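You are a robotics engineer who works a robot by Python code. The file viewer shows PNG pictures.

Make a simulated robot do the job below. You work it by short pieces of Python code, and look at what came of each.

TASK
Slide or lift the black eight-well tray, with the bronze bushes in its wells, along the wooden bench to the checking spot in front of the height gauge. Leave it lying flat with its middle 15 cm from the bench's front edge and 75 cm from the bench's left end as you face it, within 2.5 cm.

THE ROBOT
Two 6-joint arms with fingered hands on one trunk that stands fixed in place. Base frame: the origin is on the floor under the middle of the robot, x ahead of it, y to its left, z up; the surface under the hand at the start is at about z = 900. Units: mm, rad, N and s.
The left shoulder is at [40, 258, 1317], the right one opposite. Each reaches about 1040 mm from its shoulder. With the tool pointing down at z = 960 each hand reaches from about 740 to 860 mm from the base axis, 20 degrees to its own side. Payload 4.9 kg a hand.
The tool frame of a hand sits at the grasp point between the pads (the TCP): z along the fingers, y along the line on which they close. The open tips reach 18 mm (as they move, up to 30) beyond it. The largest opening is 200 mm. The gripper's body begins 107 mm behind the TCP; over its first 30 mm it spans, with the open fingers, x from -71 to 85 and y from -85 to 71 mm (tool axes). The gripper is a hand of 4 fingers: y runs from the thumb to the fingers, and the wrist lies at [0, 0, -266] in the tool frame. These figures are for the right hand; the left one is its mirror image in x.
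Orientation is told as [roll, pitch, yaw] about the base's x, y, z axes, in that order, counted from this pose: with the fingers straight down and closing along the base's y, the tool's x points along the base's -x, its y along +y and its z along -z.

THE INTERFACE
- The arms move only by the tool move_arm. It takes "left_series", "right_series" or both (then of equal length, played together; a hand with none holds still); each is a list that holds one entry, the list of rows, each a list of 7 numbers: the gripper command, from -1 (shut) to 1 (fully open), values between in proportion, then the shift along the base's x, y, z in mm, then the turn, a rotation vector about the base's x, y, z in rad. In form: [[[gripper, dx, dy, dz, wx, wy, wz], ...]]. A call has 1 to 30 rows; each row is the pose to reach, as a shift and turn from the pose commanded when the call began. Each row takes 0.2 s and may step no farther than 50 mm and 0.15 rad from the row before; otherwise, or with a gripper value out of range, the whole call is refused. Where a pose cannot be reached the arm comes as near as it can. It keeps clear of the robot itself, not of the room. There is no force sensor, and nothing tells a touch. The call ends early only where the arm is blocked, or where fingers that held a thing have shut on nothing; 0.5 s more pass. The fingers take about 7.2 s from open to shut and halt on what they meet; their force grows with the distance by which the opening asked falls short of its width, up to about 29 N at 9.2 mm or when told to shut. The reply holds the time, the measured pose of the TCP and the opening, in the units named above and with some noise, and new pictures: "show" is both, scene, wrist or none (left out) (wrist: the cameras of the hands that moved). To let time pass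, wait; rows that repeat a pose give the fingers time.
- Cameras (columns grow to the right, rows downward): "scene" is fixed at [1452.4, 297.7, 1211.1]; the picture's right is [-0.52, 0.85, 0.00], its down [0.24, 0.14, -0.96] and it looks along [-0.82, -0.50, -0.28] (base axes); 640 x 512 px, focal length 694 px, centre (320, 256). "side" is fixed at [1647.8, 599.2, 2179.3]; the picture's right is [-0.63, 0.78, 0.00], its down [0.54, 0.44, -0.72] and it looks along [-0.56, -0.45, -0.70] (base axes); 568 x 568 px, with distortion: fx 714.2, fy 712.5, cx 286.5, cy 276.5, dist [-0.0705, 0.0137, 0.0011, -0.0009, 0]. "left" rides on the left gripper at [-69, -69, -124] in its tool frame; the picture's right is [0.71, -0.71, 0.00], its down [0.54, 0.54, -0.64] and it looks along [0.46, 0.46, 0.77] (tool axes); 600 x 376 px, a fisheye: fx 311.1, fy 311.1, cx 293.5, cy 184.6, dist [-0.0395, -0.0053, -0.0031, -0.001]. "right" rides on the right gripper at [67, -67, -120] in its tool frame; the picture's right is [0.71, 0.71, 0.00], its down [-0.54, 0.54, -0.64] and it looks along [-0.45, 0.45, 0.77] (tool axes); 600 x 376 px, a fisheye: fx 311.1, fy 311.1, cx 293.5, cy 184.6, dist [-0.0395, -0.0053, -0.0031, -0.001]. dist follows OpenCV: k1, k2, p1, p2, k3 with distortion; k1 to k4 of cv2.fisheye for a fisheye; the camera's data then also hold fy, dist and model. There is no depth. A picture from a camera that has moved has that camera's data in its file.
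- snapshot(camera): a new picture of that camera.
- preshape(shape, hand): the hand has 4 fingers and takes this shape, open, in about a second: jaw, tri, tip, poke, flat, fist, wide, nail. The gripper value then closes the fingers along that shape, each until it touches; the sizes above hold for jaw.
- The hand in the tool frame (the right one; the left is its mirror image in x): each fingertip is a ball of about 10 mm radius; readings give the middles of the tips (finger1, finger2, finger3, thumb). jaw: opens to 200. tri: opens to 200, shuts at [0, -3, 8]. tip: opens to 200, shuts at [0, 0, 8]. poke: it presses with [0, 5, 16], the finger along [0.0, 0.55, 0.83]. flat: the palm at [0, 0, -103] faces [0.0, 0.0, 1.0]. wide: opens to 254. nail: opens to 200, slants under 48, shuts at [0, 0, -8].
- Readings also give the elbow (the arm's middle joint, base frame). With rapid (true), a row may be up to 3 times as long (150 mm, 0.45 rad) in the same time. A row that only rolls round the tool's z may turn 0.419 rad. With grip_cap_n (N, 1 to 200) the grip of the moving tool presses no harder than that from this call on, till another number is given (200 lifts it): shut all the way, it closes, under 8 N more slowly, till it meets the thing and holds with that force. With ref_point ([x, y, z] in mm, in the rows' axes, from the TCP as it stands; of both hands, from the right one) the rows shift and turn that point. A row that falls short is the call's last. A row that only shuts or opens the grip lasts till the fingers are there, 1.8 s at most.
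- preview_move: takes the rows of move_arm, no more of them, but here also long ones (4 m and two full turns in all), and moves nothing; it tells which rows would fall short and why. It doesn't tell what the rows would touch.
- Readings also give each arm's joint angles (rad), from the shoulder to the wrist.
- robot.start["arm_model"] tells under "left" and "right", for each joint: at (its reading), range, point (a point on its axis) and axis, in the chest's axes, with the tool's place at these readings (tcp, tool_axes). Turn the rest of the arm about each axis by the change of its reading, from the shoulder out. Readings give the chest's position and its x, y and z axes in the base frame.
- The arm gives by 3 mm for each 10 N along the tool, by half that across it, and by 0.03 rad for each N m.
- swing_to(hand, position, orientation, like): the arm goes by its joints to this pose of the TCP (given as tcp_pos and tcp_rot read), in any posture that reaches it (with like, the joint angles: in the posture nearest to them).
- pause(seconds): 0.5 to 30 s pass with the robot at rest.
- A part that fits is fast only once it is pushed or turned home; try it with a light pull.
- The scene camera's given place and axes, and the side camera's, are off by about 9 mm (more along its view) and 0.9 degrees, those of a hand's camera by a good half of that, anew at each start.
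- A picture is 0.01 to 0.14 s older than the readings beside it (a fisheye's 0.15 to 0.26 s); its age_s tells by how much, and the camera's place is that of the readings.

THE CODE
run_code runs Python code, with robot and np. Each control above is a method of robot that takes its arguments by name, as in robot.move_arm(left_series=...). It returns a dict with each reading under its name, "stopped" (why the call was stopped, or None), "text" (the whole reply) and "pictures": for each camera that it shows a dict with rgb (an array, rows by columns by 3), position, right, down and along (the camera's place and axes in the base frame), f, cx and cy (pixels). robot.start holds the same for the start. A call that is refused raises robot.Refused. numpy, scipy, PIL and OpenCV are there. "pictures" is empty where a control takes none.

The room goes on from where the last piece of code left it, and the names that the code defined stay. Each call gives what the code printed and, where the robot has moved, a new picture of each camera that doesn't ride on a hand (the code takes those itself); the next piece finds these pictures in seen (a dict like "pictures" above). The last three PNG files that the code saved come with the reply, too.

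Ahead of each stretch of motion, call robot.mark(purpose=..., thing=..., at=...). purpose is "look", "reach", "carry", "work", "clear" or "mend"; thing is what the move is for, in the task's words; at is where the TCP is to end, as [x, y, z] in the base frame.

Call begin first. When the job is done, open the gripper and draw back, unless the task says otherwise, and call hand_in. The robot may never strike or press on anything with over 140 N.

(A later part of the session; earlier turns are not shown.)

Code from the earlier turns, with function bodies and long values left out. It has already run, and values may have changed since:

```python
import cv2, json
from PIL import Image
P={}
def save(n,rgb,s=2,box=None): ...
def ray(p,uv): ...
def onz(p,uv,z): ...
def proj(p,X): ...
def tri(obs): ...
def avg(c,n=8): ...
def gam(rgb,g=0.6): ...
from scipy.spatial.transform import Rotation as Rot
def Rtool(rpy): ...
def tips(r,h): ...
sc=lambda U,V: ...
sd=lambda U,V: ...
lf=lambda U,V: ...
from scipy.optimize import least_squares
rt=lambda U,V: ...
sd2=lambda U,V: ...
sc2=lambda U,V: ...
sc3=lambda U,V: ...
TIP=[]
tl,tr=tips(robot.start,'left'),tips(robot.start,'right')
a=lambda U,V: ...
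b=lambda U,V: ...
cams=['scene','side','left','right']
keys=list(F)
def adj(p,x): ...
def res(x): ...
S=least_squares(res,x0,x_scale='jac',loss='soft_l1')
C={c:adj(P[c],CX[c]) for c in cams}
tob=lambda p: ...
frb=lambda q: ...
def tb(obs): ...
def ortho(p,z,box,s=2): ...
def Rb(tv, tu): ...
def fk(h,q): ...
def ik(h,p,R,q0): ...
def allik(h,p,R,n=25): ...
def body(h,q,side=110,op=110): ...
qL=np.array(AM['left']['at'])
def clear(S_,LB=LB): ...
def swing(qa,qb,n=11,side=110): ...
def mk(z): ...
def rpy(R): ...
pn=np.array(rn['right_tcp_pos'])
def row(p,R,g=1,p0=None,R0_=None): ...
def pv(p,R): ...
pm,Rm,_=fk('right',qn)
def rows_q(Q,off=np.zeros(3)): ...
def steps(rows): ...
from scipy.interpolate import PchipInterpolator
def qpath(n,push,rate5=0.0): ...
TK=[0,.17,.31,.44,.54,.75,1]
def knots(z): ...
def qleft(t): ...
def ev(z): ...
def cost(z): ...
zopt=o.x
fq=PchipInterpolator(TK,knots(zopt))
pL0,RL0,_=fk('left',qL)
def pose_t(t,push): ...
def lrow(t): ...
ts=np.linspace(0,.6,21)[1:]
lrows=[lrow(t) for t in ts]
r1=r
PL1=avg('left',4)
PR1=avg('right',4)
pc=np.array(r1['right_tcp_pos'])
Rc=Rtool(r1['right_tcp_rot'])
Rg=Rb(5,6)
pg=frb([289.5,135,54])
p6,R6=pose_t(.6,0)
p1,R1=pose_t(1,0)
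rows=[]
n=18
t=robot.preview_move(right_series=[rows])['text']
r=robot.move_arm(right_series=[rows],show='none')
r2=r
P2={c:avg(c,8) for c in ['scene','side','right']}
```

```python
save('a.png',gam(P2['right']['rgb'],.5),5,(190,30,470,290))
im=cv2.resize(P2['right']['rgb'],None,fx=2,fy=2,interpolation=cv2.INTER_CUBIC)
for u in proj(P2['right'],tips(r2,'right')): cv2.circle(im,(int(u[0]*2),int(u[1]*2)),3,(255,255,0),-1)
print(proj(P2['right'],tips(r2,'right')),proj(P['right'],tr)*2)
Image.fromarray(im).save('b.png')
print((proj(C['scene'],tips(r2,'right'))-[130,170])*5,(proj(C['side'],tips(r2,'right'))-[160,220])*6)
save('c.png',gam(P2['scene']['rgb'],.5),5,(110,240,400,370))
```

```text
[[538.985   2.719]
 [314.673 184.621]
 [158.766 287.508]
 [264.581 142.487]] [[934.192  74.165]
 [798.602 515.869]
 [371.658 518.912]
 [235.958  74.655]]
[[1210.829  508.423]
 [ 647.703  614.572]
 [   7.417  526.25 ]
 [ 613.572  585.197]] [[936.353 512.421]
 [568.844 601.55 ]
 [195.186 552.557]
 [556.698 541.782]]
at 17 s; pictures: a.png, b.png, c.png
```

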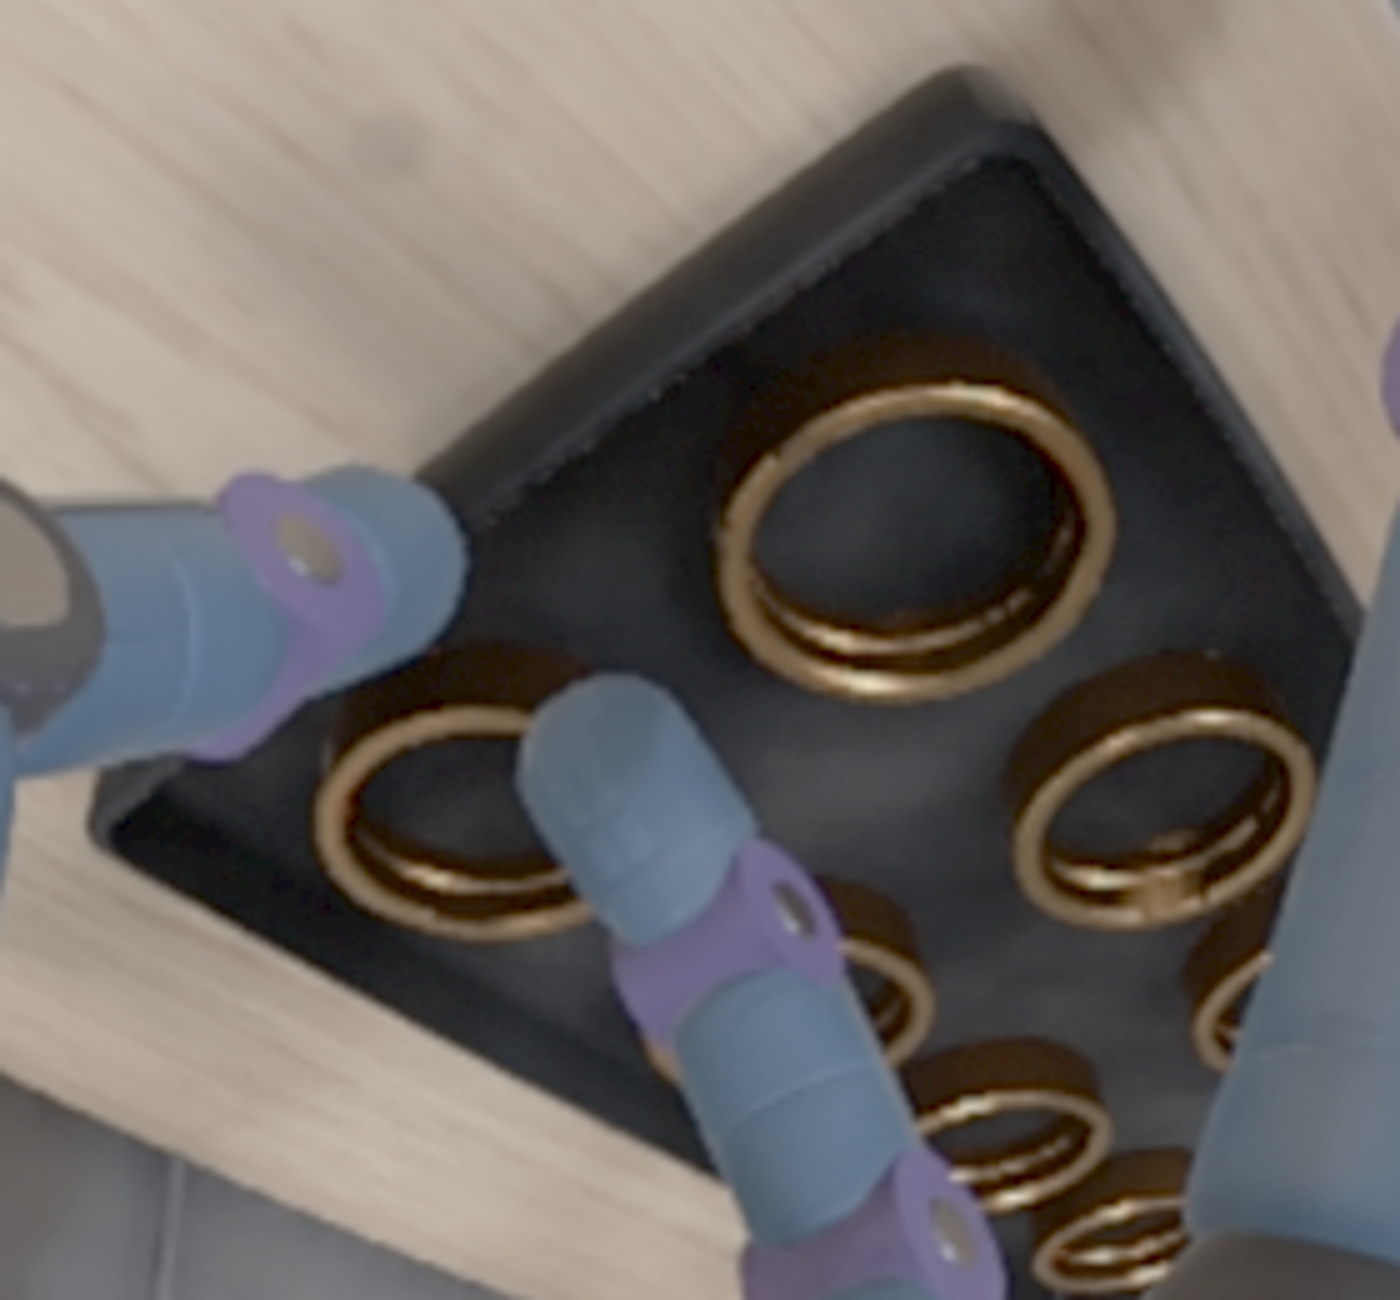

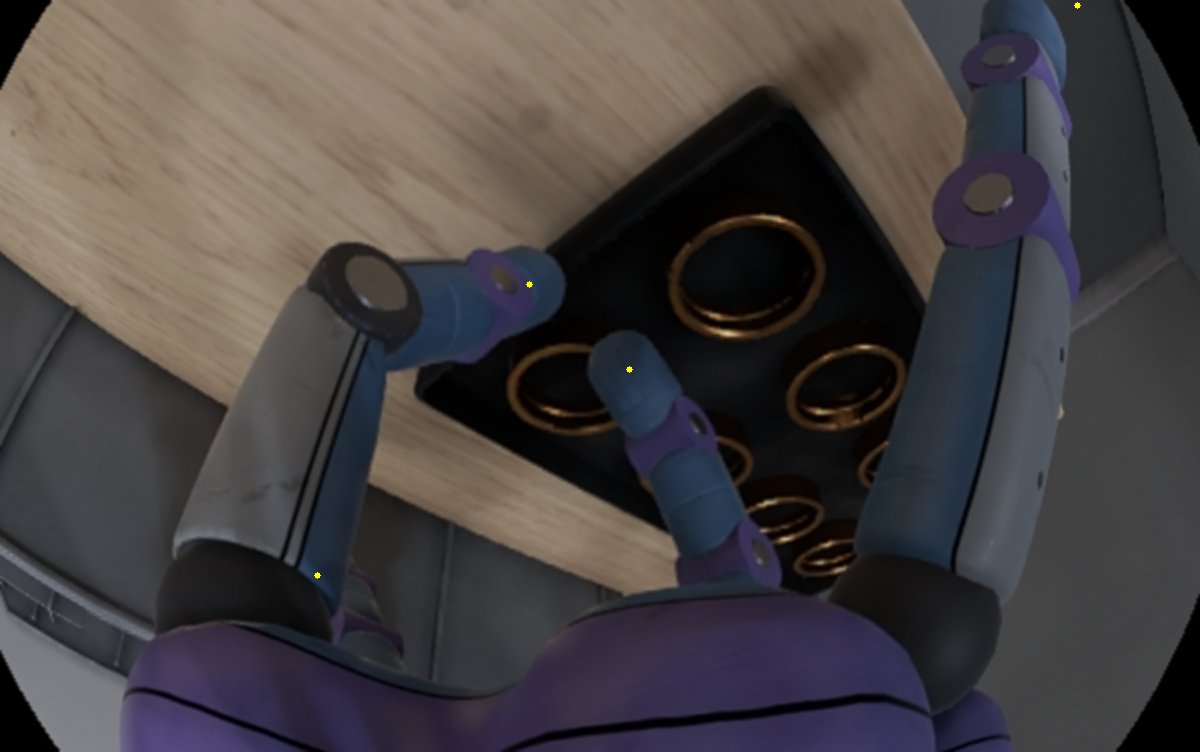

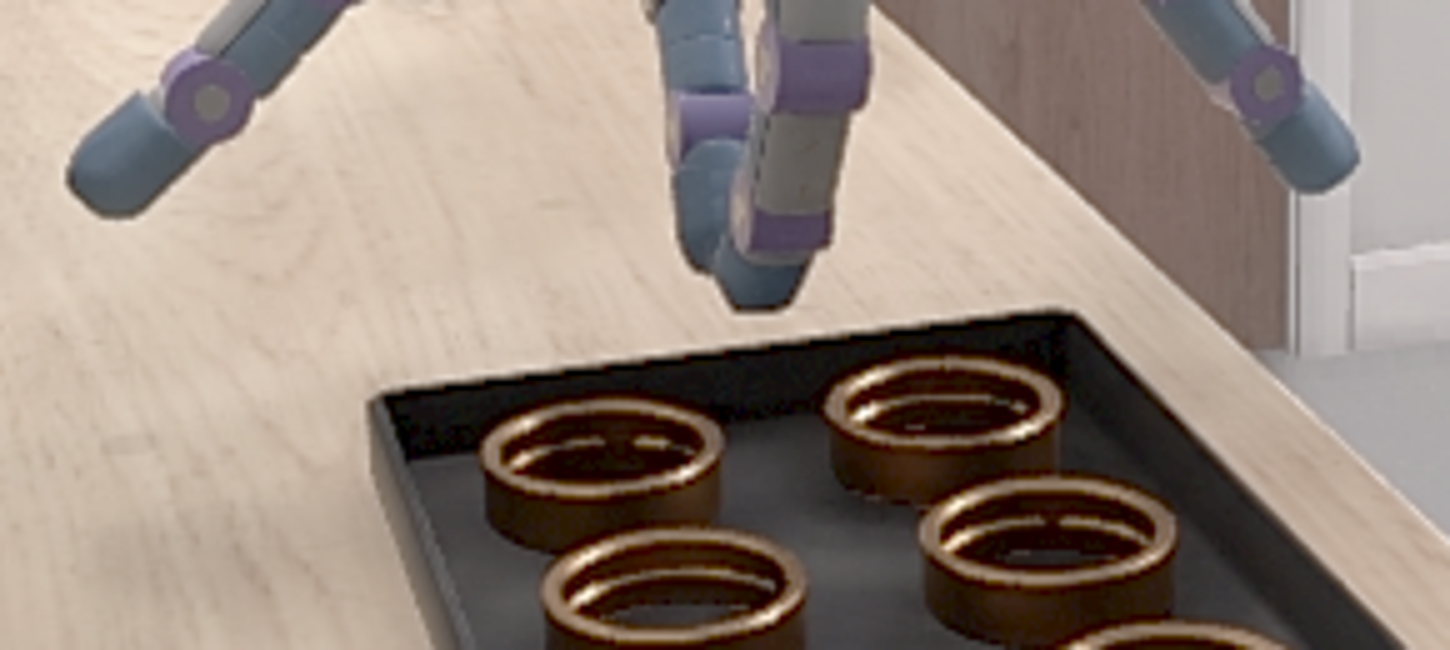

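```python
def axes(p): return np.array([p['right'],p['down'],p['along']]).T
def adjm(p,x6):
    M=axes(p)@axes(P['right']).T
    return adj(p,np.r_[M@x6[:3],M@x6[3:]])
h5=lambda U_,V_:(190+U_/5,30+V_/5)
RING={'b2':[h5(737,560),h5(1098,520),h5(930,398),h5(890,686),h5(790,447),h5(1050,628)],'b4':[h5(1029,850),h5(1303,780),h5(1200,722),h5(1120,916)],'b1':[h5(332,820),h5(480,720),h5(480,927)]}
RT=[(P['right'],tr[0],(889/2,78/2)),(P['right'],tr[3],(266/2,83/2)),(P['right'],tr[1],rt(1168,992)),(P['right'],tr[2],rt(357,995)),(P2['right'],tips(r2,'right')[1],h5(612,765)),(P2['right'],tips(r2,'right')[3],h5(370,563))]
t2=tips(r2,'right');s5=lambda U_,V_:(110+U_/5,240+V_/5);s6=lambda U_,V_:(160+U_/6,220+V_/6)
TIP+=[('scene',t2[0],s5(1314,150)),('scene',t2[1],s5(760,266)),('scene',t2[2],s5(113,172)),('side',t2[0],s6(934,507)),('side',t2[2],s6(199,550))]
def res2(x):
    r_=list(res(x));m=x[18:24];X_=dict(zip(keys,x[28:].reshape(-1,3)));c2=adjm(P2['right'],m)
    for p_,Xt,uv in RT: r_+=list((proj(adjm(p_,m),Xt)[0]-uv)/2.5)
    d=np.concatenate([np.linalg.norm(onz(c2,L,X_[k][2])-X_[k],axis=1) for k,L in RING.items()])
    r_+=list((d-d.mean())/.6)
    return np.array(r_)
S2=least_squares(res2,S.x,x_scale='jac',loss='soft_l1');x=S2.x
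print(S2.cost,len(S2.fun));print(x[:24].reshape(4,6));print(x[24:28],np.sqrt(np.diag(np.linalg.inv(S2.jac.T@S2.jac)))[24:31])
CX={c:x[6*i:6*i+6] for i,c in enumerate(cams)};C={c:adj(P[c],CX[c]) for c in cams}
X=dict(zip(keys,x[28:].reshape(-1,3)));zb,th=x[24:26]
U=np.array([np.cos(th),np.sin(th),0]);V=np.array([-U[1],U[0],0]);O=X['corner'].copy();O[2]=zb;B=np.array([U,V,[0,0,1]])
for k in keys[:16]: print(k,tob(X[k]).round(1))
print('tips',tob(t2))
c2=adjm(P2['right'],CX['right'])
print('outer foot',tob(onz(c2,[h5(415,470),h5(700,245),h5(920,85)],zb)))
for z in [19,21]:
    print('inner top',tob(onz(c2,[h5(490,525),h5(720,340),h5(960,165)],zb+z)))
    print('outer top scene',tob(onz(C['scene'],[s5(450,382),s5(1000,313)],zb+z)))
for z in [3,5]: print('floor edge',tob(onz(C['scene'],[s5(440,457),s5(780,416)],zb+z)))
print('middle',tob(np.mean([X['b%d'%i] for i in range(1,9)],0)))
```

```text
39.92011843449165 229
[[-2.08  -1.926  0.427 -0.012 -0.005 -0.005]
 [ 4.118 11.117 -1.245 -0.001  0.003  0.012]
 [ 0.208 -1.701 -0.993 -0.003 -0.002 -0.002]
 [-8.5   -0.389 15.265  0.001  0.008 -0.002]]
[900.36   -2.29   18.38   20.632] [0.857 0.002 0.678 1.31  1.39  0.953 0.856]
corner [ 0.   0.  -0.2]
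t_fr [291.1  50.7  20.7]
t_br [289.3 222.5  20.6]
t_bl [-35.8 221.6  20.6]
t_fl [-34.5  50.6  20.6]
b1 [245.1 176.8  18.7]
b2 [245.8  96.5  18.5]
b3 [167.5 176.1  18.3]
b4 [167.6  96.6  18.3]
b5 [ 89.1 175.7  18.3]
b6 [89.5 95.8 18.4]
b7 [ 10.8 175.6  18.2]
b8 [11.4 95.6 18.3]
g_fl_b [651.  301.    0.5]
g_fl_t [651.  300.5  37.1]
g_fr_t [849.2 300.   38.6]
tips [[293.558 -14.635  52.81 ]
 [272.307 133.762  48.63 ]
 [291.351 274.076  79.114]
 [308.572 134.115  44.344]]
outer foot [[291.991 146.033   0.   ]
 [291.745  94.215   0.   ]
 [291.271  59.076   0.   ]]
inner top [[288.071 134.672  19.   ]
 [289.239  95.533  19.   ]
 [289.285  60.027  19.   ]]
outer top scene [[296.455 202.716  19.   ]
 [298.388  66.814  19.   ]]
inner top [[289.157 133.527  21.   ]
 [290.31   94.89   21.   ]
 [290.356  59.84   21.   ]]
outer top scene [[291.162 203.364  21.   ]
 [293.083  68.392  21.   ]]
floor edge [[290.262 206.918   3.   ]
 [288.976 125.397   3.   ]]
floor edge [[285.285 207.505   5.   ]
 [284.007 126.513   5.   ]]
middle [128.344 136.076  18.386]
at 17 s; pictures: none, as the robot has not moved
```

```python
mid=tob((t2[1]+t2[3])/2);d=(np.array([290.6,136.4,16.8])-mid)@B;print(d)
sm=lambda s:3*s*s-2*s**3
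robot.mark(purpose='reach',thing='black eight-well tray',at=(np.array(r2['right_tcp_pos'])+d).round().tolist())
rows=[[-.82,*(d*sm(s)),0,0,0] for s in np.linspace(0,1,7)[1:]]+[[-1,*d,0,0,0]]
r=robot.move_arm(right_series=[rows],grip_cap_n=16,show='none');print(r['text']);r3=r
P3={c:avg(c,6) for c in ['scene','side','right']}
print(tob(r['right_tcp_pos']),tob(tips(r,'right')))
save('a.png',gam(P3['right']['rgb'],.55),3,(130,0,560,330));save('b.png',gam(P3['scene']['rgb'],.6),4,(110,230,490,512))
```

```text
[  1.747  -1.742 -29.687]
t: 20.5
left_tcp_pos: [781.8, 105.0, 1172.9]
left_tcp_rot: [0.012, 0.006, -0.185]
left_grip_width: 200.0
left_shape: jaw
left_fingertips: [[-110.3, -0.4, 8.0], [0.2, 110.5, 8.4], [109.2, -0.3, 7.0], [-0.4, -109.4, 8.3]]
left_joint angles: [1.534, -0.209, 0.0, 0.379, 2.15, 2.485, -2.525]
left_elbow: [405.4, 180.4, 1338.1]
right_tcp_pos: [822.5, -175.5, 924.0]
right_tcp_rot: [0.086, -0.101, -0.71]
right_grip_width: 1.6
right_shape: tip
right_fingertips: [[123.7, -0.3, 2.6], [0.5, 7.8, 7.2], [-122.1, -0.4, 2.7], [0.1, -9.8, 6.6]]
right_joint angles: [1.129, -0.113, 0.0, 0.522, 0.518, -1.84, -0.185]
right_elbow: [390.9, -215.8, 1191.6]
right joints allow a turn about the tool's z of: [3.142, -2.793]
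chest position: [-0.0, -1.1, 1317.1]
chest axes: [[1.0, 0.0, -0.0001], [0.0, 1.0, 0.0001], [0.0001, -0.0001, 1.0]]
[291.456 135.225  23.64 ] [[292.618  12.425   8.565]
 [283.066 135.31   17.12 ]
 [290.547 256.975  33.241]
 [300.647 135.955  16.251]]
at 20 s; pictures: scene, side, a.png, b.png
```

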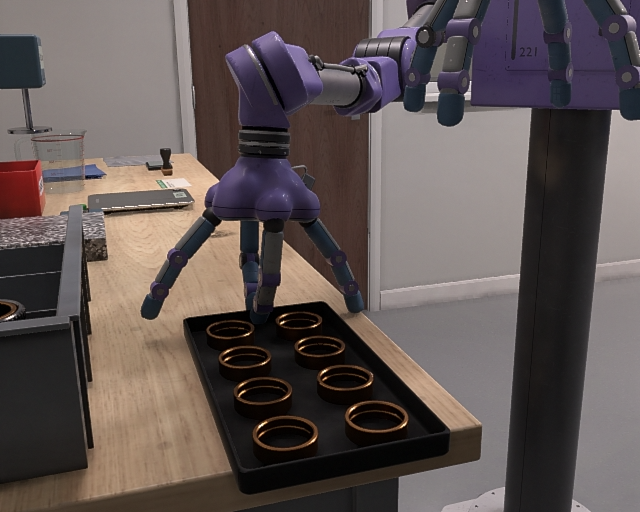

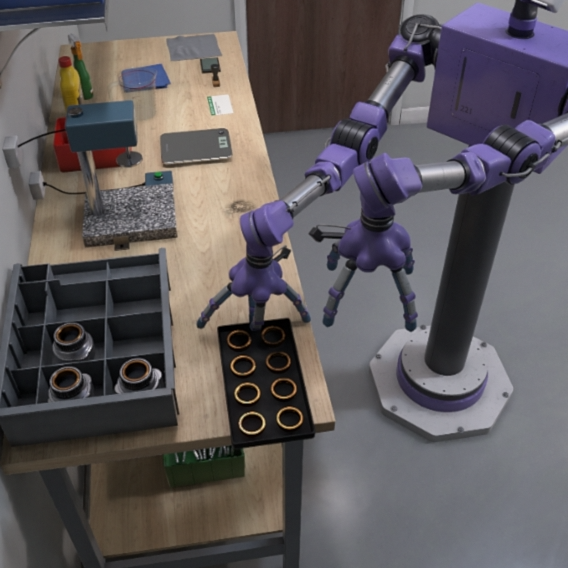

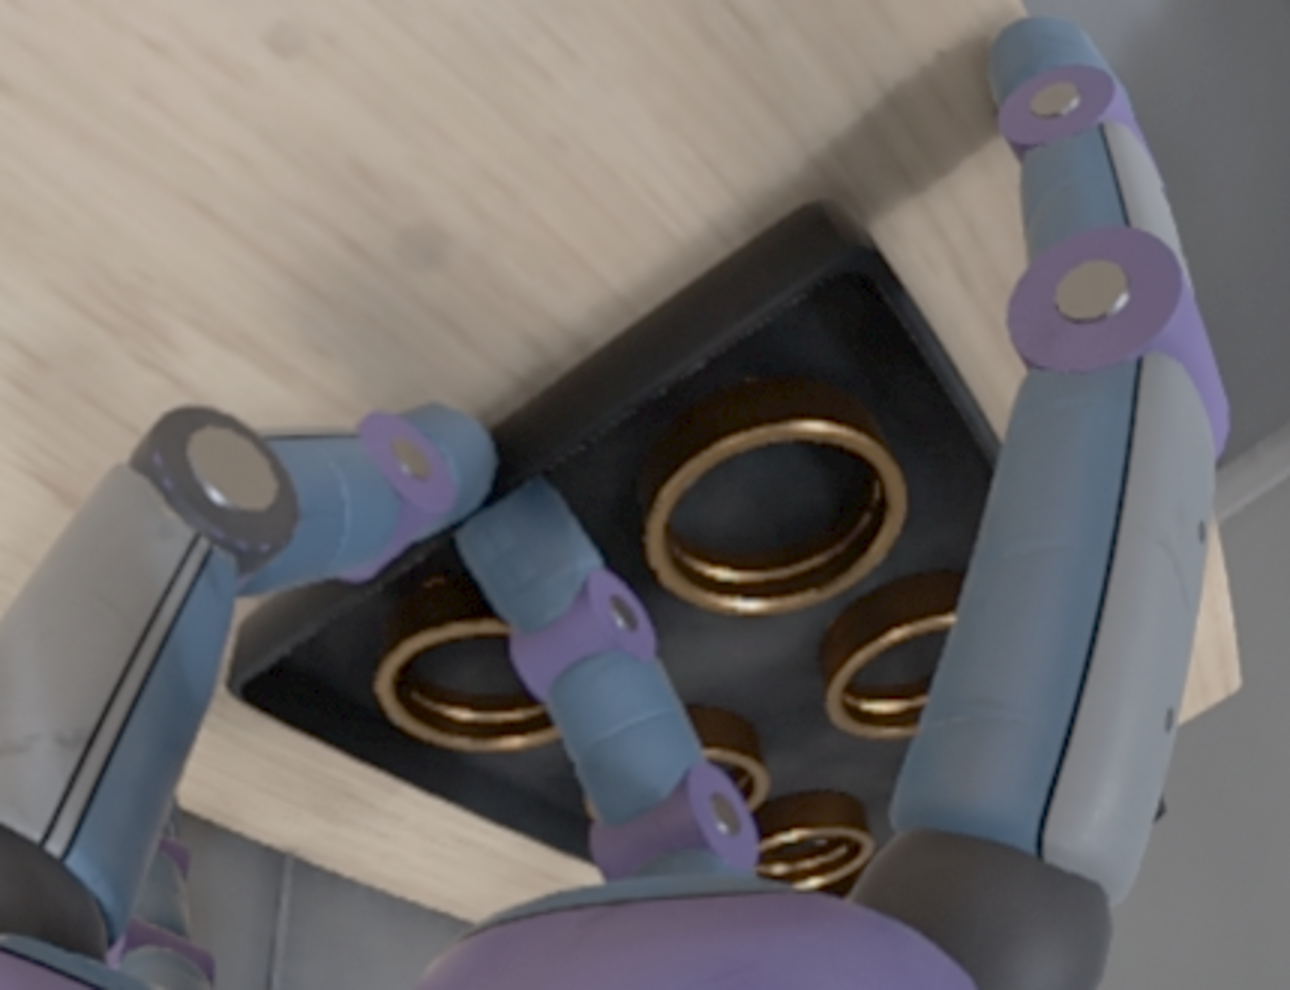

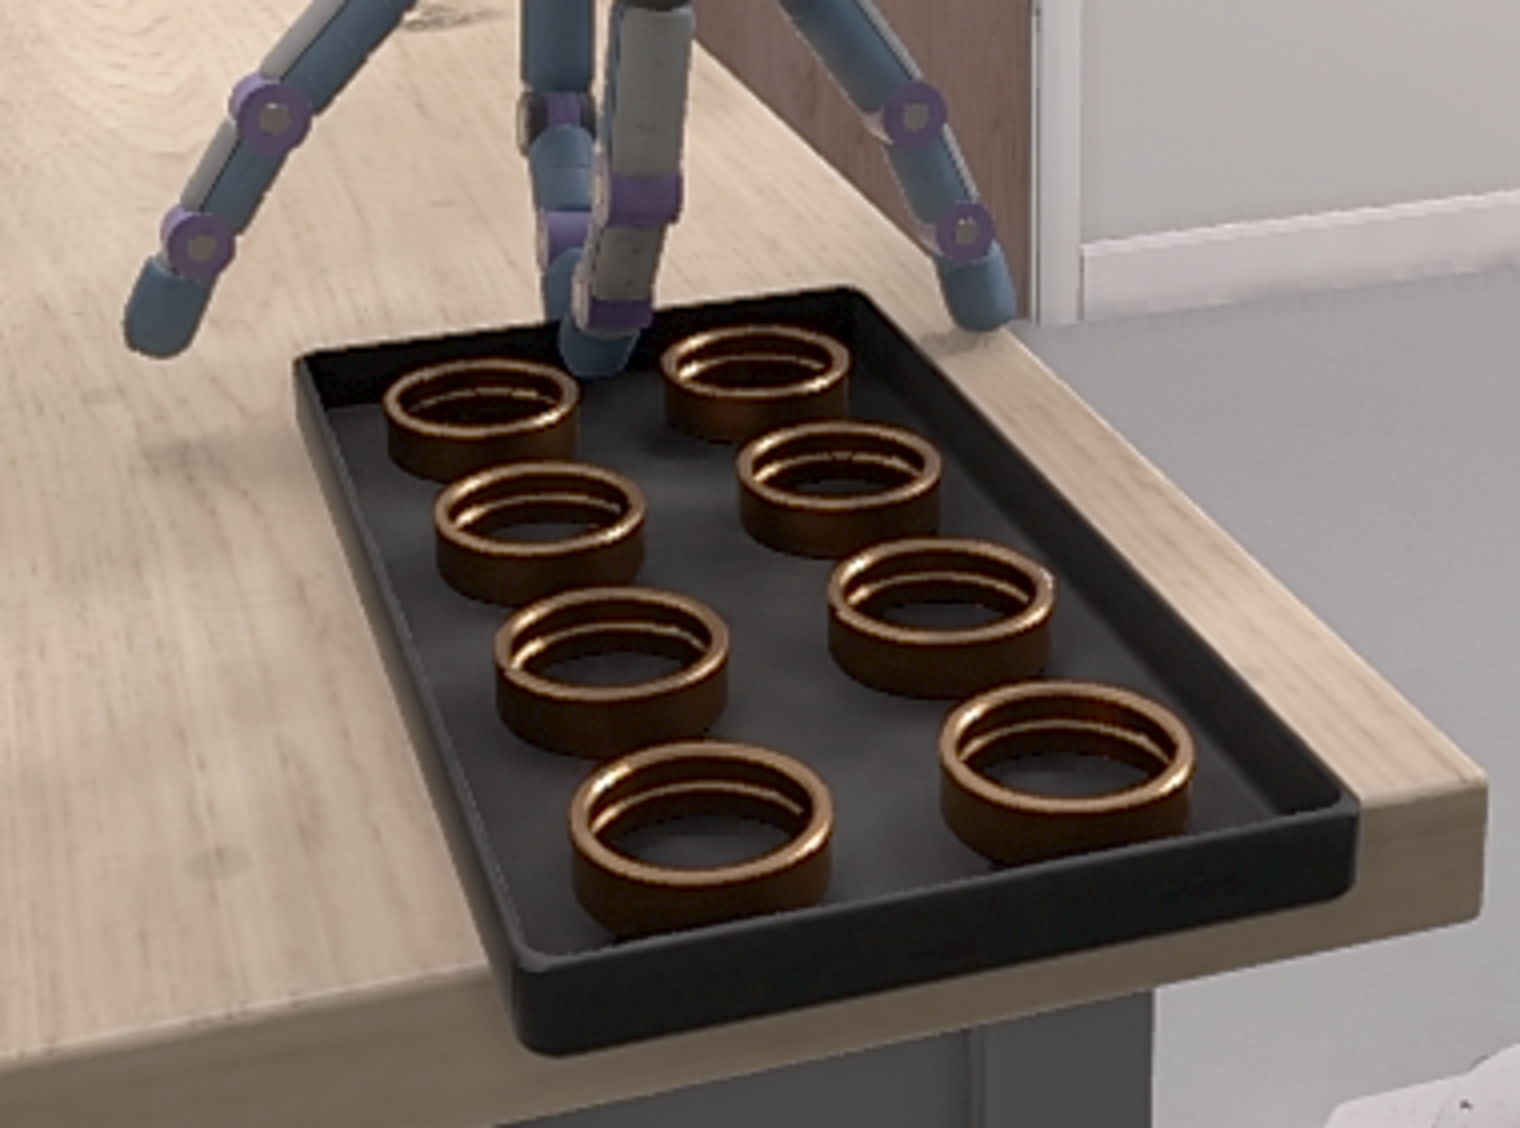

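```python
r=robot.snapshot(camera='right');print(r.get('t'),r.get('right_fingertips'),r.get('right_grip_width'))
pc=np.array(r3['right_tcp_pos']);Rc=Rtool(r3['right_tcp_rot']);g0=tob(pc+7*Rc[:,2]);print(g0)
g1=np.array([g0[0]+750-128.3,149.6,g0[2]+.8])
dR=Rot.from_matrix(Rc@Rb(5,6).T).as_rotvec()
def slide(s):
    k=1-sm(min(1,s/.08))
    R=Rot.from_rotvec(dR*k).as_matrix()@Rb(5-19*sm(np.clip((s-.1)/.9,0,1)),6*k)
    return frb(g0+(g1-g0)*s)-7*R[:,2],R
q=np.array(r3['right_joint angles']);LB2=body('left',np.array(r3['left_joint angles']))
for s in [0,.02,.04,.06,.08,.15,.3,.45,.6,.75,.9,1]:
    p,R=slide(s);q,e=ik('right',p,R,q);print(s,q.round(2),round(e,1),{k:int(v) for k,v in clear(body('right',q,123,10),LB2).items()})
print(robot.preview_move(right_series=[[row(*slide(sm(s)),-1,pc,Rc) for s in np.linspace(0,1,31)[1:]]])['text'])
```

```text
None None None
[290.849 135.923  16.702]
0 [ 1.14 -0.11  0.    0.5   0.52 -1.83 -0.19] 0.0 {'bench': 4, 'crate': 55, 'granite': 332, 'head': 389, 'disc': 391, 'scale': 479, 'red': 608, 'left': 88}
0.02 [ 1.09 -0.1   0.    0.59  0.56 -1.9  -0.17] 0.0 {'bench': 4, 'crate': 55, 'granite': 320, 'head': 376, 'disc': 378, 'scale': 467, 'red': 599, 'left': 100}
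0.04 [ 1.08 -0.08  0.    0.62  0.63 -1.95 -0.16] 0.0 {'bench': 4, 'crate': 53, 'granite': 308, 'head': 360, 'disc': 362, 'scale': 457, 'red': 587, 'left': 115}
0.06 [ 1.07 -0.05  0.    0.64  0.69 -2.01 -0.14] 0.0 {'bench': 4, 'crate': 52, 'granite': 295, 'head': 344, 'disc': 346, 'scale': 448, 'red': 576, 'left': 131}
0.08 [ 1.04 -0.04  0.    0.69  0.74 -2.06 -0.12] 0.0 {'bench': 4, 'crate': 51, 'granite': 283, 'head': 331, 'disc': 333, 'scale': 438, 'red': 566, 'left': 143}
0.15 [ 0.92  0.01  0.    0.92  0.87 -2.23 -0.05] 0.0 {'bench': 4, 'crate': 51, 'granite': 248, 'head': 297, 'disc': 298, 'scale': 403, 'red': 538, 'left': 176}
0.3 [ 0.75  0.13  0.    1.21  1.13 -2.51  0.11] 0.0 {'bench': 5, 'crate': 49, 'granite': 160, 'head': 235, 'disc': 234, 'scale': 345, 'red': 464, 'left': 246}
0.45 [ 0.63  0.27  0.    1.39  1.44 -2.78  0.3 ] 0.0 {'bench': 5, 'crate': 104, 'granite': 74, 'head': 189, 'disc': 185, 'scale': 292, 'red': 391, 'left': 313}
0.6 [ 0.49  0.45  0.    1.52  1.65 -2.86  0.38] 10.8 {'bench': 0, 'crate': 184, 'granite': 17, 'head': 158, 'disc': 149, 'scale': 239, 'red': 305, 'left': 385}
0.75 [ 0.36  0.67  0.    1.62  1.84 -2.86  0.41] 7.9 {'bench': 1, 'crate': 250, 'granite': 17, 'head': 150, 'disc': 139, 'scale': 180, 'red': 223, 'left': 454}
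0.9 [ 0.19  0.94  0.    1.66  1.84 -2.6   0.23] 0.0 {'bench': 4, 'crate': 317, 'granite': 16, 'head': 146, 'disc': 135, 'scale': 96, 'red': 155, 'left': 525}
1 [-0.03  1.23  0.    1.67  1.83 -2.18 -0.01] 0.0 {'bench': 4, 'crate': 366, 'granite': 15, 'head': 149, 'disc': 140, 'scale': 40, 'red': 124, 'left': 582}
right hand would fall short: row 16, 17, 18, 19, 20, 21, 22 (row 16: joint 5 at its end (1 is at the shoulder); short by 30.0 mm and 0.035 rad; another posture of the arm reaches the last pose)
right fingertips at the last pose, as now bent (base frame): [[332.0, -570.0, 922.0], [429.0, -646.0, 917.0], [516.0, -732.0, 923.0], [418.0, -660.0, 921.0]]
at 20 s; pictures: scene, side
```

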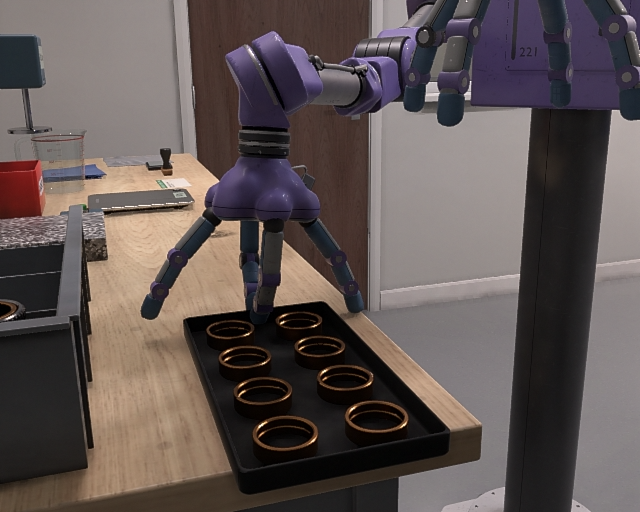

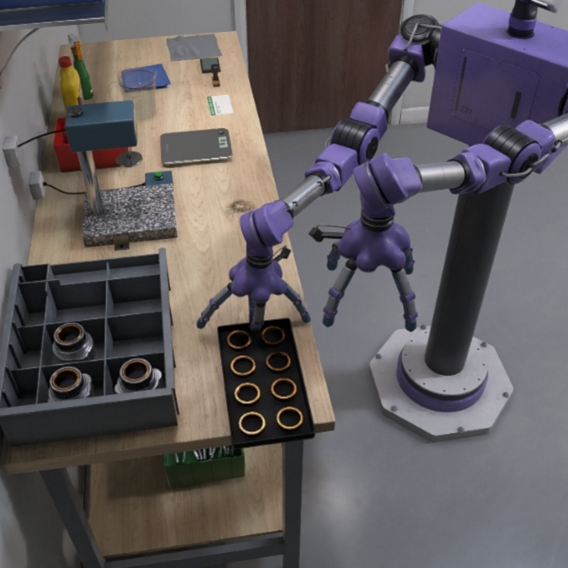

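```python
print('button box top corner',tb({'side':sd2(610,307),'scene':sc2(408,75)}))
g1=np.array([g0[0]+749.5-128.3,147.5,g0[2]+1.0])
ftv=PchipInterpolator([0,.45,.65,.8,1],[5,5,2,-5,-17.5])
def slide(s):
    k=1-sm(min(1,s/.04))
    R=Rot.from_rotvec(dR*k).as_matrix()@Rb(float(ftv(s)),2+4*k+1.8*sm(np.clip((s-.7)/.3,0,1)))
    g=g0+(g1-g0)*s;g[1]=g0[1]+(g1[1]+1-g0[1])*sm(min(1,s/.5))-sm(np.clip((s-.7)/.3,0,1))
    return frb(g)-7*R[:,2],R
q=np.array(r3['right_joint angles'])
for s in [0,.02,.04,.08,.15,.3,.45,.55,.65,.75,.85,.92,1]:
    p,R=slide(s);q,e=ik('right',p,R,q);print(s,q.round(2),round(e,1),tob(fk('right',q)[2][3]).round(),{k:int(v) for k,v in clear(body('right',q,123,10),LB2).items()})
rows=[row(*slide(sm(s)),-1,pc,Rc) for s in np.linspace(0,1,31)[1:]]
print(steps(rows),robot.preview_move(right_series=[rows])['text'])
```

```text
button box top corner (array([923., 302.,  30.]), [array([-0.2, -0. ]), array([0.2, 0. ])])
0 [ 1.14 -0.11  0.    0.5   0.52 -1.83 -0.19] 0.0 [ 607. -163.  291.] {'bench': 4, 'crate': 55, 'granite': 332, 'head': 389, 'disc': 391, 'scale': 479, 'red': 608, 'left': 88}
0.02 [ 1.12 -0.09  0.    0.55  0.58 -1.89 -0.17] 0.0 [ 614. -160.  283.] {'bench': 4, 'crate': 54, 'granite': 319, 'head': 373, 'disc': 375, 'scale': 469, 'red': 597, 'left': 103}
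0.04 [ 1.1  -0.07  0.    0.58  0.64 -1.95 -0.16] 0.0 [ 621. -156.  276.] {'bench': 4, 'crate': 53, 'granite': 307, 'head': 358, 'disc': 360, 'scale': 459, 'red': 586, 'left': 118}
0.08 [ 1.   -0.05  0.    0.76  0.71 -2.07 -0.11] 0.0 [ 637. -161.  244.] {'bench': 4, 'crate': 53, 'granite': 286, 'head': 337, 'disc': 339, 'scale': 435, 'red': 570, 'left': 136}
0.15 [ 0.89  0.    0.    0.97  0.83 -2.22 -0.06] 0.0 [ 665. -165.  207.] {'bench': 4, 'crate': 51, 'granite': 250, 'head': 302, 'disc': 302, 'scale': 402, 'red': 542, 'left': 171}
0.3 [ 0.72  0.14  0.    1.26  1.11 -2.44  0.06] 0.0 [ 733. -163.  159.] {'bench': 5, 'crate': 46, 'granite': 158, 'head': 231, 'disc': 230, 'scale': 338, 'red': 459, 'left': 253}
0.45 [ 0.57  0.34  0.    1.46  1.4  -2.56  0.16] 0.0 [ 818. -155.  137.] {'bench': 5, 'crate': 104, 'granite': 70, 'head': 178, 'disc': 172, 'scale': 270, 'red': 378, 'left': 339}
0.55 [ 0.47  0.49  0.    1.56  1.56 -2.57  0.19] 0.0 [ 882. -150.  137.] {'bench': 5, 'crate': 161, 'granite': 20, 'head': 160, 'disc': 151, 'scale': 233, 'red': 329, 'left': 393}
0.65 [ 0.37  0.65  0.    1.63  1.67 -2.53  0.19] 0.0 [ 946. -147.  151.] {'bench': 6, 'crate': 220, 'granite': 17, 'head': 155, 'disc': 137, 'scale': 208, 'red': 274, 'left': 442}
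0.75 [ 0.28  0.8   0.    1.67  1.74 -2.48  0.18] 0.0 [1002. -146.  175.] {'bench': 6, 'crate': 264, 'granite': 17, 'head': 156, 'disc': 137, 'scale': 175, 'red': 223, 'left': 482}
0.85 [ 0.17  0.95  0.    1.71  1.75 -2.4   0.14] 0.0 [1053. -148.  209.] {'bench': 5, 'crate': 307, 'granite': 18, 'head': 160, 'disc': 138, 'scale': 123, 'red': 176, 'left': 516}
0.92 [ 0.07  1.07  0.    1.73  1.75 -2.32  0.11] 0.0 [1086. -149.  242.] {'bench': 4, 'crate': 336, 'granite': 18, 'head': 163, 'disc': 148, 'scale': 84, 'red': 150, 'left': 538}
1 [-0.05  1.22  0.    1.74  1.75 -2.21  0.07] 0.0 [1115. -149.  286.] {'bench': 3, 'crate': 358, 'granite': 19, 'head': 166, 'disc': 155, 'scale': 43, 'red': 128, 'left': 561}
(np.float64(31.0), np.float64(0.042)) every row is in reach
right fingertips at the last pose, as now bent (base frame): [[331.0, -568.0, 914.0], [428.0, -645.0, 917.0], [515.0, -730.0, 932.0], [416.0, -657.0, 922.0]]
at 20 s; pictures: scene, side
```

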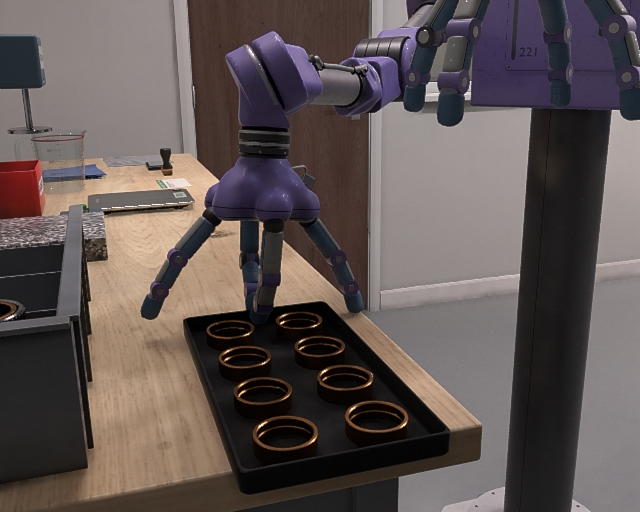

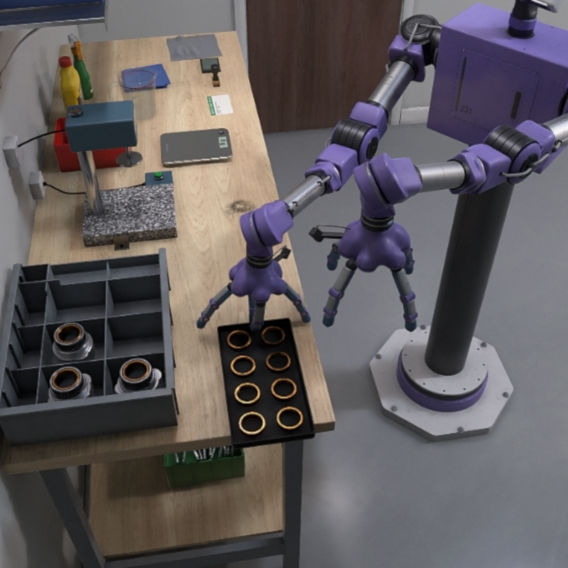

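```python
g1[1]=148.5
def slide(s):
    k=1-sm(min(1,s/.04))
    R=Rot.from_rotvec(dR*k).as_matrix()@Rb(float(ftv(s)),2+4*k+.8*sm(np.clip((s-.7)/.3,0,1)))
    g=g0+(g1-g0)*s;g[1]=g0[1]+(g1[1]-g0[1])*sm(min(1,s/.5))
    return frb(g)-7*R[:,2],R
rows=[row(*slide(sm(s)),-1,pc,Rc) for s in np.linspace(0,1,31)[1:]]
assert 'every' in robot.preview_move(right_series=[rows])['text']
robot.mark(purpose='carry',thing='black eight-well tray',at=slide(1)[0].round().tolist())
r=robot.move_arm(right_series=[rows],show='none');print(r['text']);r4=r
P4={c:avg(c,6) for c in ['scene','side','right']}
print(tob(r['right_tcp_pos']),tob(tips(r,'right')))
save('a.png',gam(P4['right']['rgb'],.6),2);save('b.png',gam(P4['scene']['rgb'],.6),6,(60,160,300,300));save('c.png',gam(P4['side']['rgb'],.6),8,(160,150,290,270))
```

```text
t: 27.6
left_tcp_pos: [781.5, 104.2, 1172.3]
left_tcp_rot: [0.012, 0.008, -0.185]
left_grip_width: 200.0
left_shape: jaw
left_fingertips: [[-110.3, -0.4, 8.0], [0.2, 110.5, 8.4], [109.2, -0.3, 7.0], [-0.4, -109.4, 8.3]]
left_joint angles: [1.527, -0.209, 0.0, 0.389, 2.142, 2.494, -2.534]
left_elbow: [407.4, 182.7, 1335.5]
right_tcp_pos: [424.9, -650.1, 926.0]
right_tcp_rot: [-0.302, -0.051, -0.719]
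right_grip_width: 1.3
right_shape: tip
right_fingertips: [[115.6, -0.4, 6.2], [0.5, 7.8, 7.2], [-115.9, 0.9, 6.4], [0.0, -9.9, 8.3]]
right_joint angles: [-0.028, 1.199, 0.0, 1.717, 1.763, -2.244, 0.066]
right_elbow: [67.3, -605.2, 1180.6]
right joints allow a turn about the tool's z of: [2.793, -2.967]
chest position: [-0.0, -1.1, 1317.1]
chest axes: [[1.0, 0.0, -0.0001], [0.0, 1.0, 0.0001], [0.0001, -0.0001, 1.0]]
[910.451 148.535  25.64 ] [[912.658  33.38   13.954]
 [905.145 148.505  16.433]
 [911.513 264.609  25.179]
 [922.371 148.787  20.667]]
at 28 s; pictures: scene, side, a.png, b.png, c.png
```

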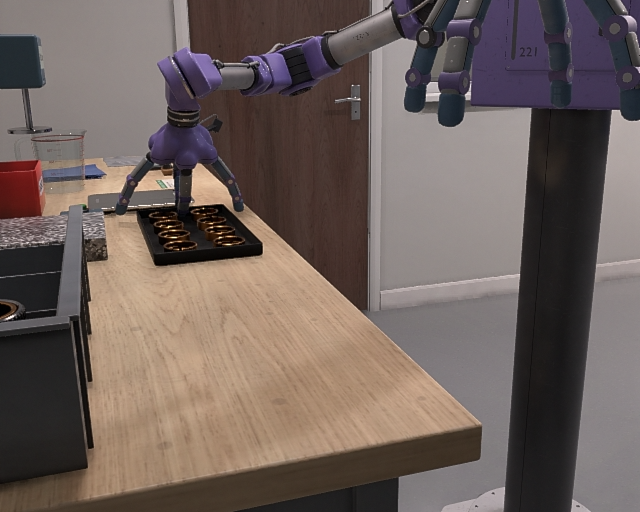

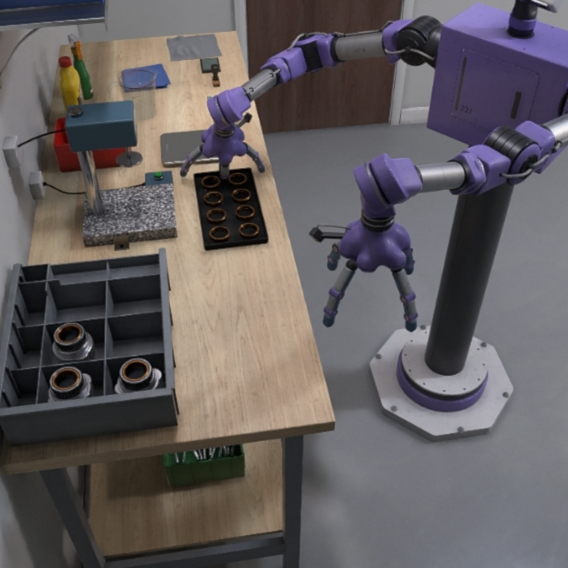

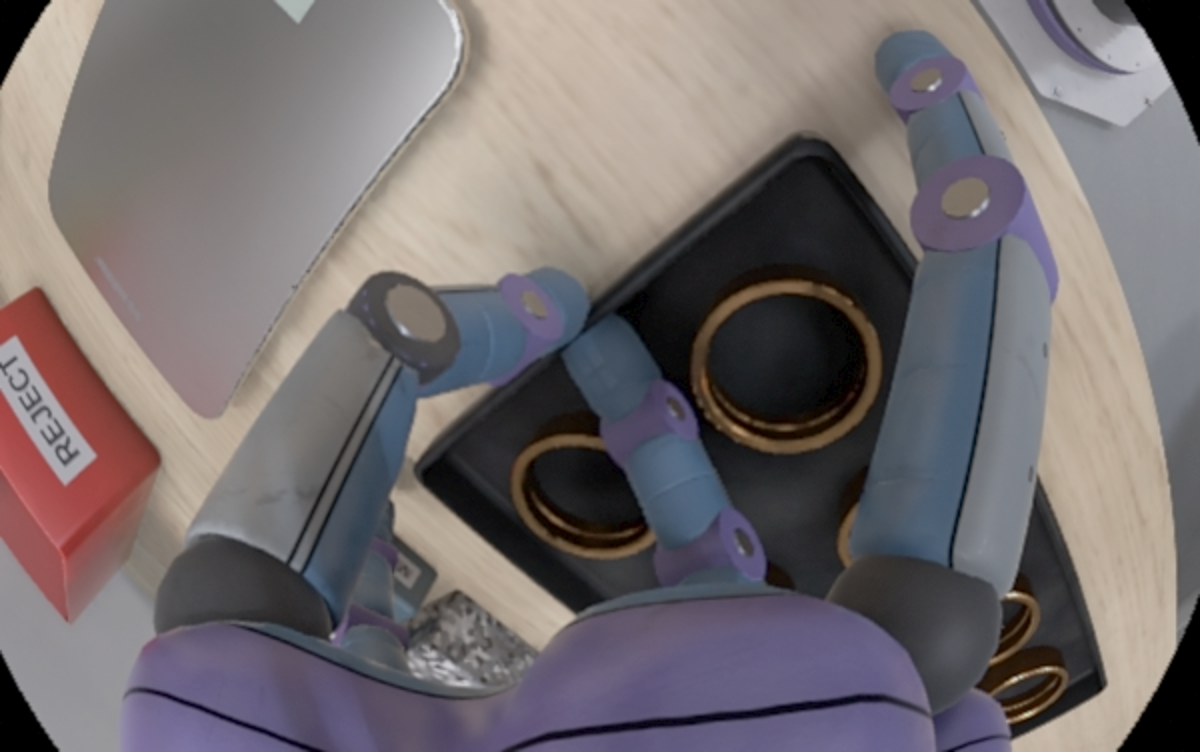

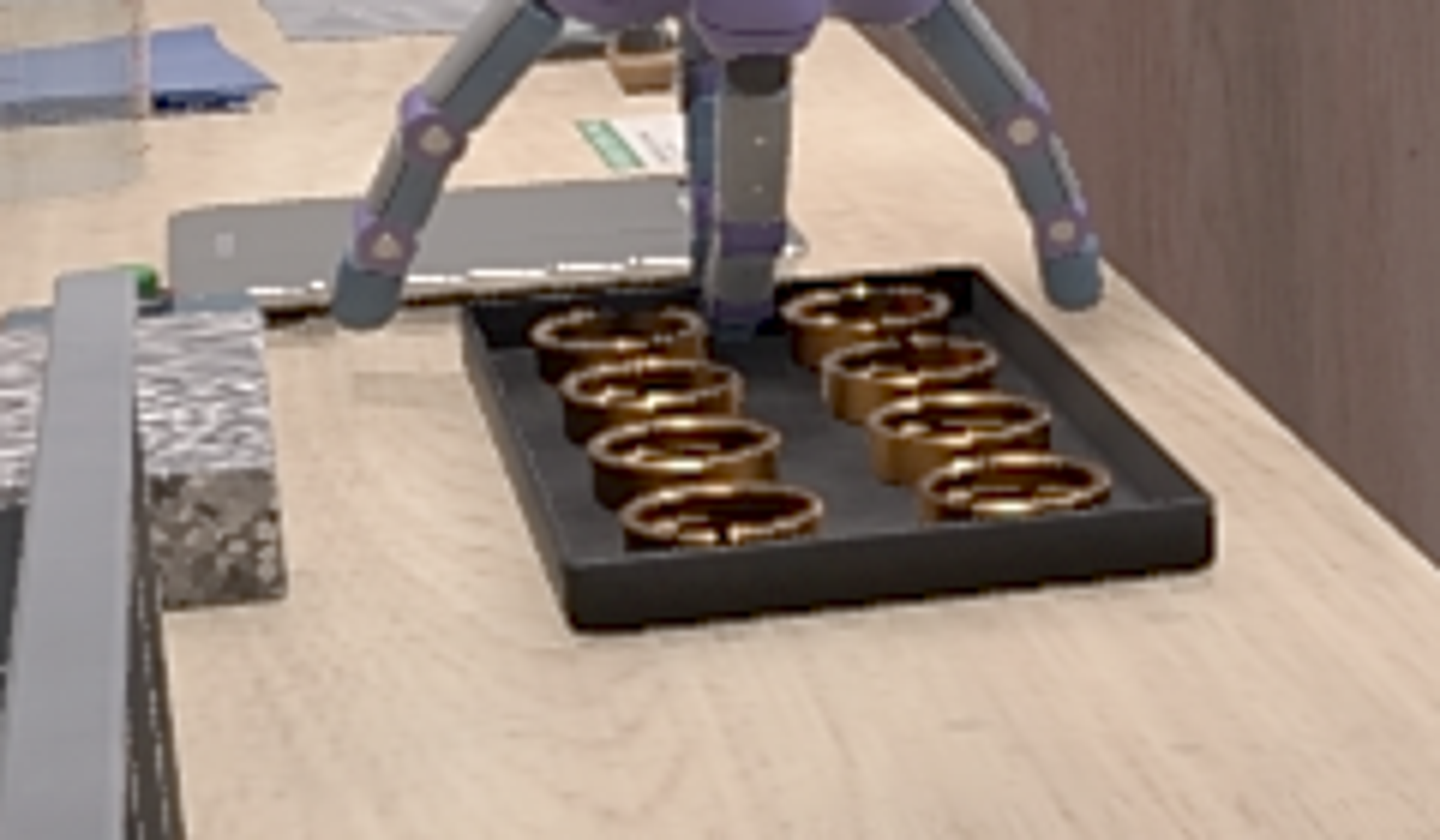

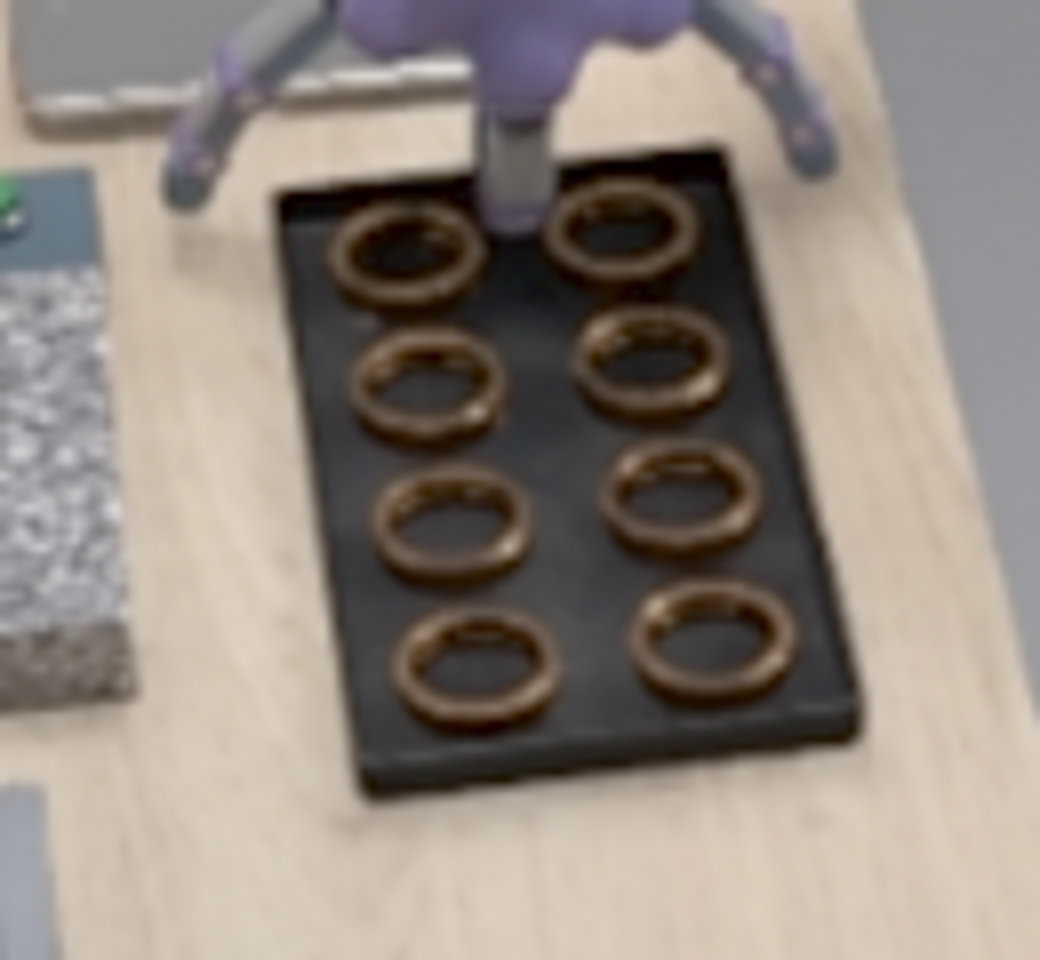

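```python
s8=lambda U_,V_:(160+U_/8,150+V_/8);c6=lambda U_,V_:(60+U_/6,160+V_/6)
bs_=[(408,253),(621,229),(429,383),(650,359),(452,521),(681,494),(476,667),(713,637)]
bc_=[(618,330),(865,305),(652,382),(910,358),(685,445),(958,417),(721,513),(1014,482)]
W=tob(onz(C['side'],[s8(*b_) for b_ in bs_],zb+18.4));print(W.round(1),W.mean(0))
W=np.array([tob(tri([(C['side'],np.array(s8(*a_))),(C['scene'],np.array(c6(*b_)))])[0]) for a_,b_ in zip(bs_,bc_)]);print(W.round(1),W.mean(0))
pc=np.array(r4['right_tcp_pos']);Rc=Rtool(r4['right_tcp_rot']);b0=tob(pc)
def out(s):
    return frb(b0+[-150*sm(np.clip((s-.08)/.92,0,1)),-25*sm(np.clip((s-.15)/.85,0,1)),150*s]),Rot.from_rotvec(Rot.from_matrix(Rb(3,7)@Rc.T).as_rotvec()*sm(np.clip((s-.2)/.8,0,1))).as_matrix()@Rc
q=np.array(r4['right_joint angles'])
for s in np.linspace(0,1,11):
    p,R=out(s);q,e=ik('right',p,R,q);print(round(s,1),tob(p).round(),q.round(2),round(e,1),{k:int(v) for k,v in clear(body('right',q,146,20+90*s),LB2).items()})
```

```text
[[867.6 189.9  18.4]
 [869.8 110.9  18.4]
 [788.6 188.9  18.4]
 [789.9 109.2  18.4]
 [709.2 187.7  18.4]
 [711.4 107.3  18.4]
 [630.  186.6  18.4]
 [632.8 105.6  18.4]] [749.917 148.24   18.4  ]
[[864.7 190.7  20.7]
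 [863.8 111.6  22.9]
 [785.  188.9  21.1]
 [785.3 109.7  22. ]
 [707.7 187.6  19.6]
 [708.6 107.9  20.7]
 [628.9 186.6  19.3]
 [630.9 105.9  20. ]] [746.856 148.619  20.81 ]
0.0 [910. 149.  26.] [-0.03  1.2   0.    1.72  1.77 -2.24  0.07] 0.0 {'bench': 2, 'crate': 358, 'granite': -5, 'head': 161, 'disc': 151, 'scale': 38, 'red': 105, 'left': 564}
0.1 [910. 149.  41.] [-0.03  1.24  0.    1.73  1.81 -2.24  0.08] 0.0 {'bench': 14, 'crate': 363, 'granite': 5, 'head': 161, 'disc': 152, 'scale': 34, 'red': 105, 'left': 563}
0.2 [903. 148.  56.] [ 0.01  1.23  0.    1.74  1.86 -2.32  0.13] 0.0 {'bench': 26, 'crate': 363, 'granite': 19, 'head': 160, 'disc': 140, 'scale': 43, 'red': 108, 'left': 557}
0.3 [889. 146.  71.] [ 0.07  1.2   0.    1.76  1.91 -2.42  0.2 ] 0.0 {'bench': 39, 'crate': 357, 'granite': 35, 'head': 162, 'disc': 127, 'scale': 59, 'red': 116, 'left': 547}
0.4 [869. 143.  86.] [ 0.11  1.19  0.    1.78  1.96 -2.46  0.26] 0.0 {'bench': 54, 'crate': 349, 'granite': 51, 'head': 157, 'disc': 111, 'scale': 78, 'red': 130, 'left': 537}
0.5 [845. 139. 101.] [ 0.14  1.18  0.    1.81  2.   -2.46  0.29] 0.0 {'bench': 70, 'crate': 333, 'granite': 69, 'head': 145, 'disc': 96, 'scale': 98, 'red': 148, 'left': 528}
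0.6 [821. 135. 116.] [ 0.17  1.18  0.    1.84  2.02 -2.43  0.3 ] 0.0 {'bench': 88, 'crate': 315, 'granite': 86, 'head': 134, 'disc': 87, 'scale': 117, 'red': 168, 'left': 522}
0.7 [798. 131. 131.] [ 0.2   1.18  0.    1.87  2.03 -2.39  0.3 ] 0.0 {'bench': 107, 'crate': 295, 'granite': 104, 'head': 126, 'disc': 80, 'scale': 134, 'red': 189, 'left': 515}
0.8 [779. 127. 146.] [ 0.23  1.18  0.    1.89  2.05 -2.36  0.31] 0.0 {'bench': 127, 'crate': 281, 'granite': 121, 'head': 120, 'disc': 79, 'scale': 149, 'red': 208, 'left': 491}
0.9 [765. 124. 161.] [ 0.26  1.18  0.    1.9   2.07 -2.35  0.32] 0.0 {'bench': 138, 'crate': 267, 'granite': 138, 'head': 115, 'disc': 80, 'scale': 160, 'red': 222, 'left': 469}
1.0 [760. 124. 176.] [ 0.3   1.18  0.    1.91  2.11 -2.39  0.36] 0.0 {'bench': 151, 'crate': 261, 'granite': 153, 'head': 109, 'disc': 81, 'scale': 168, 'red': 231, 'left': 456}
at 28 s; pictures: none, as the robot has not moved
```

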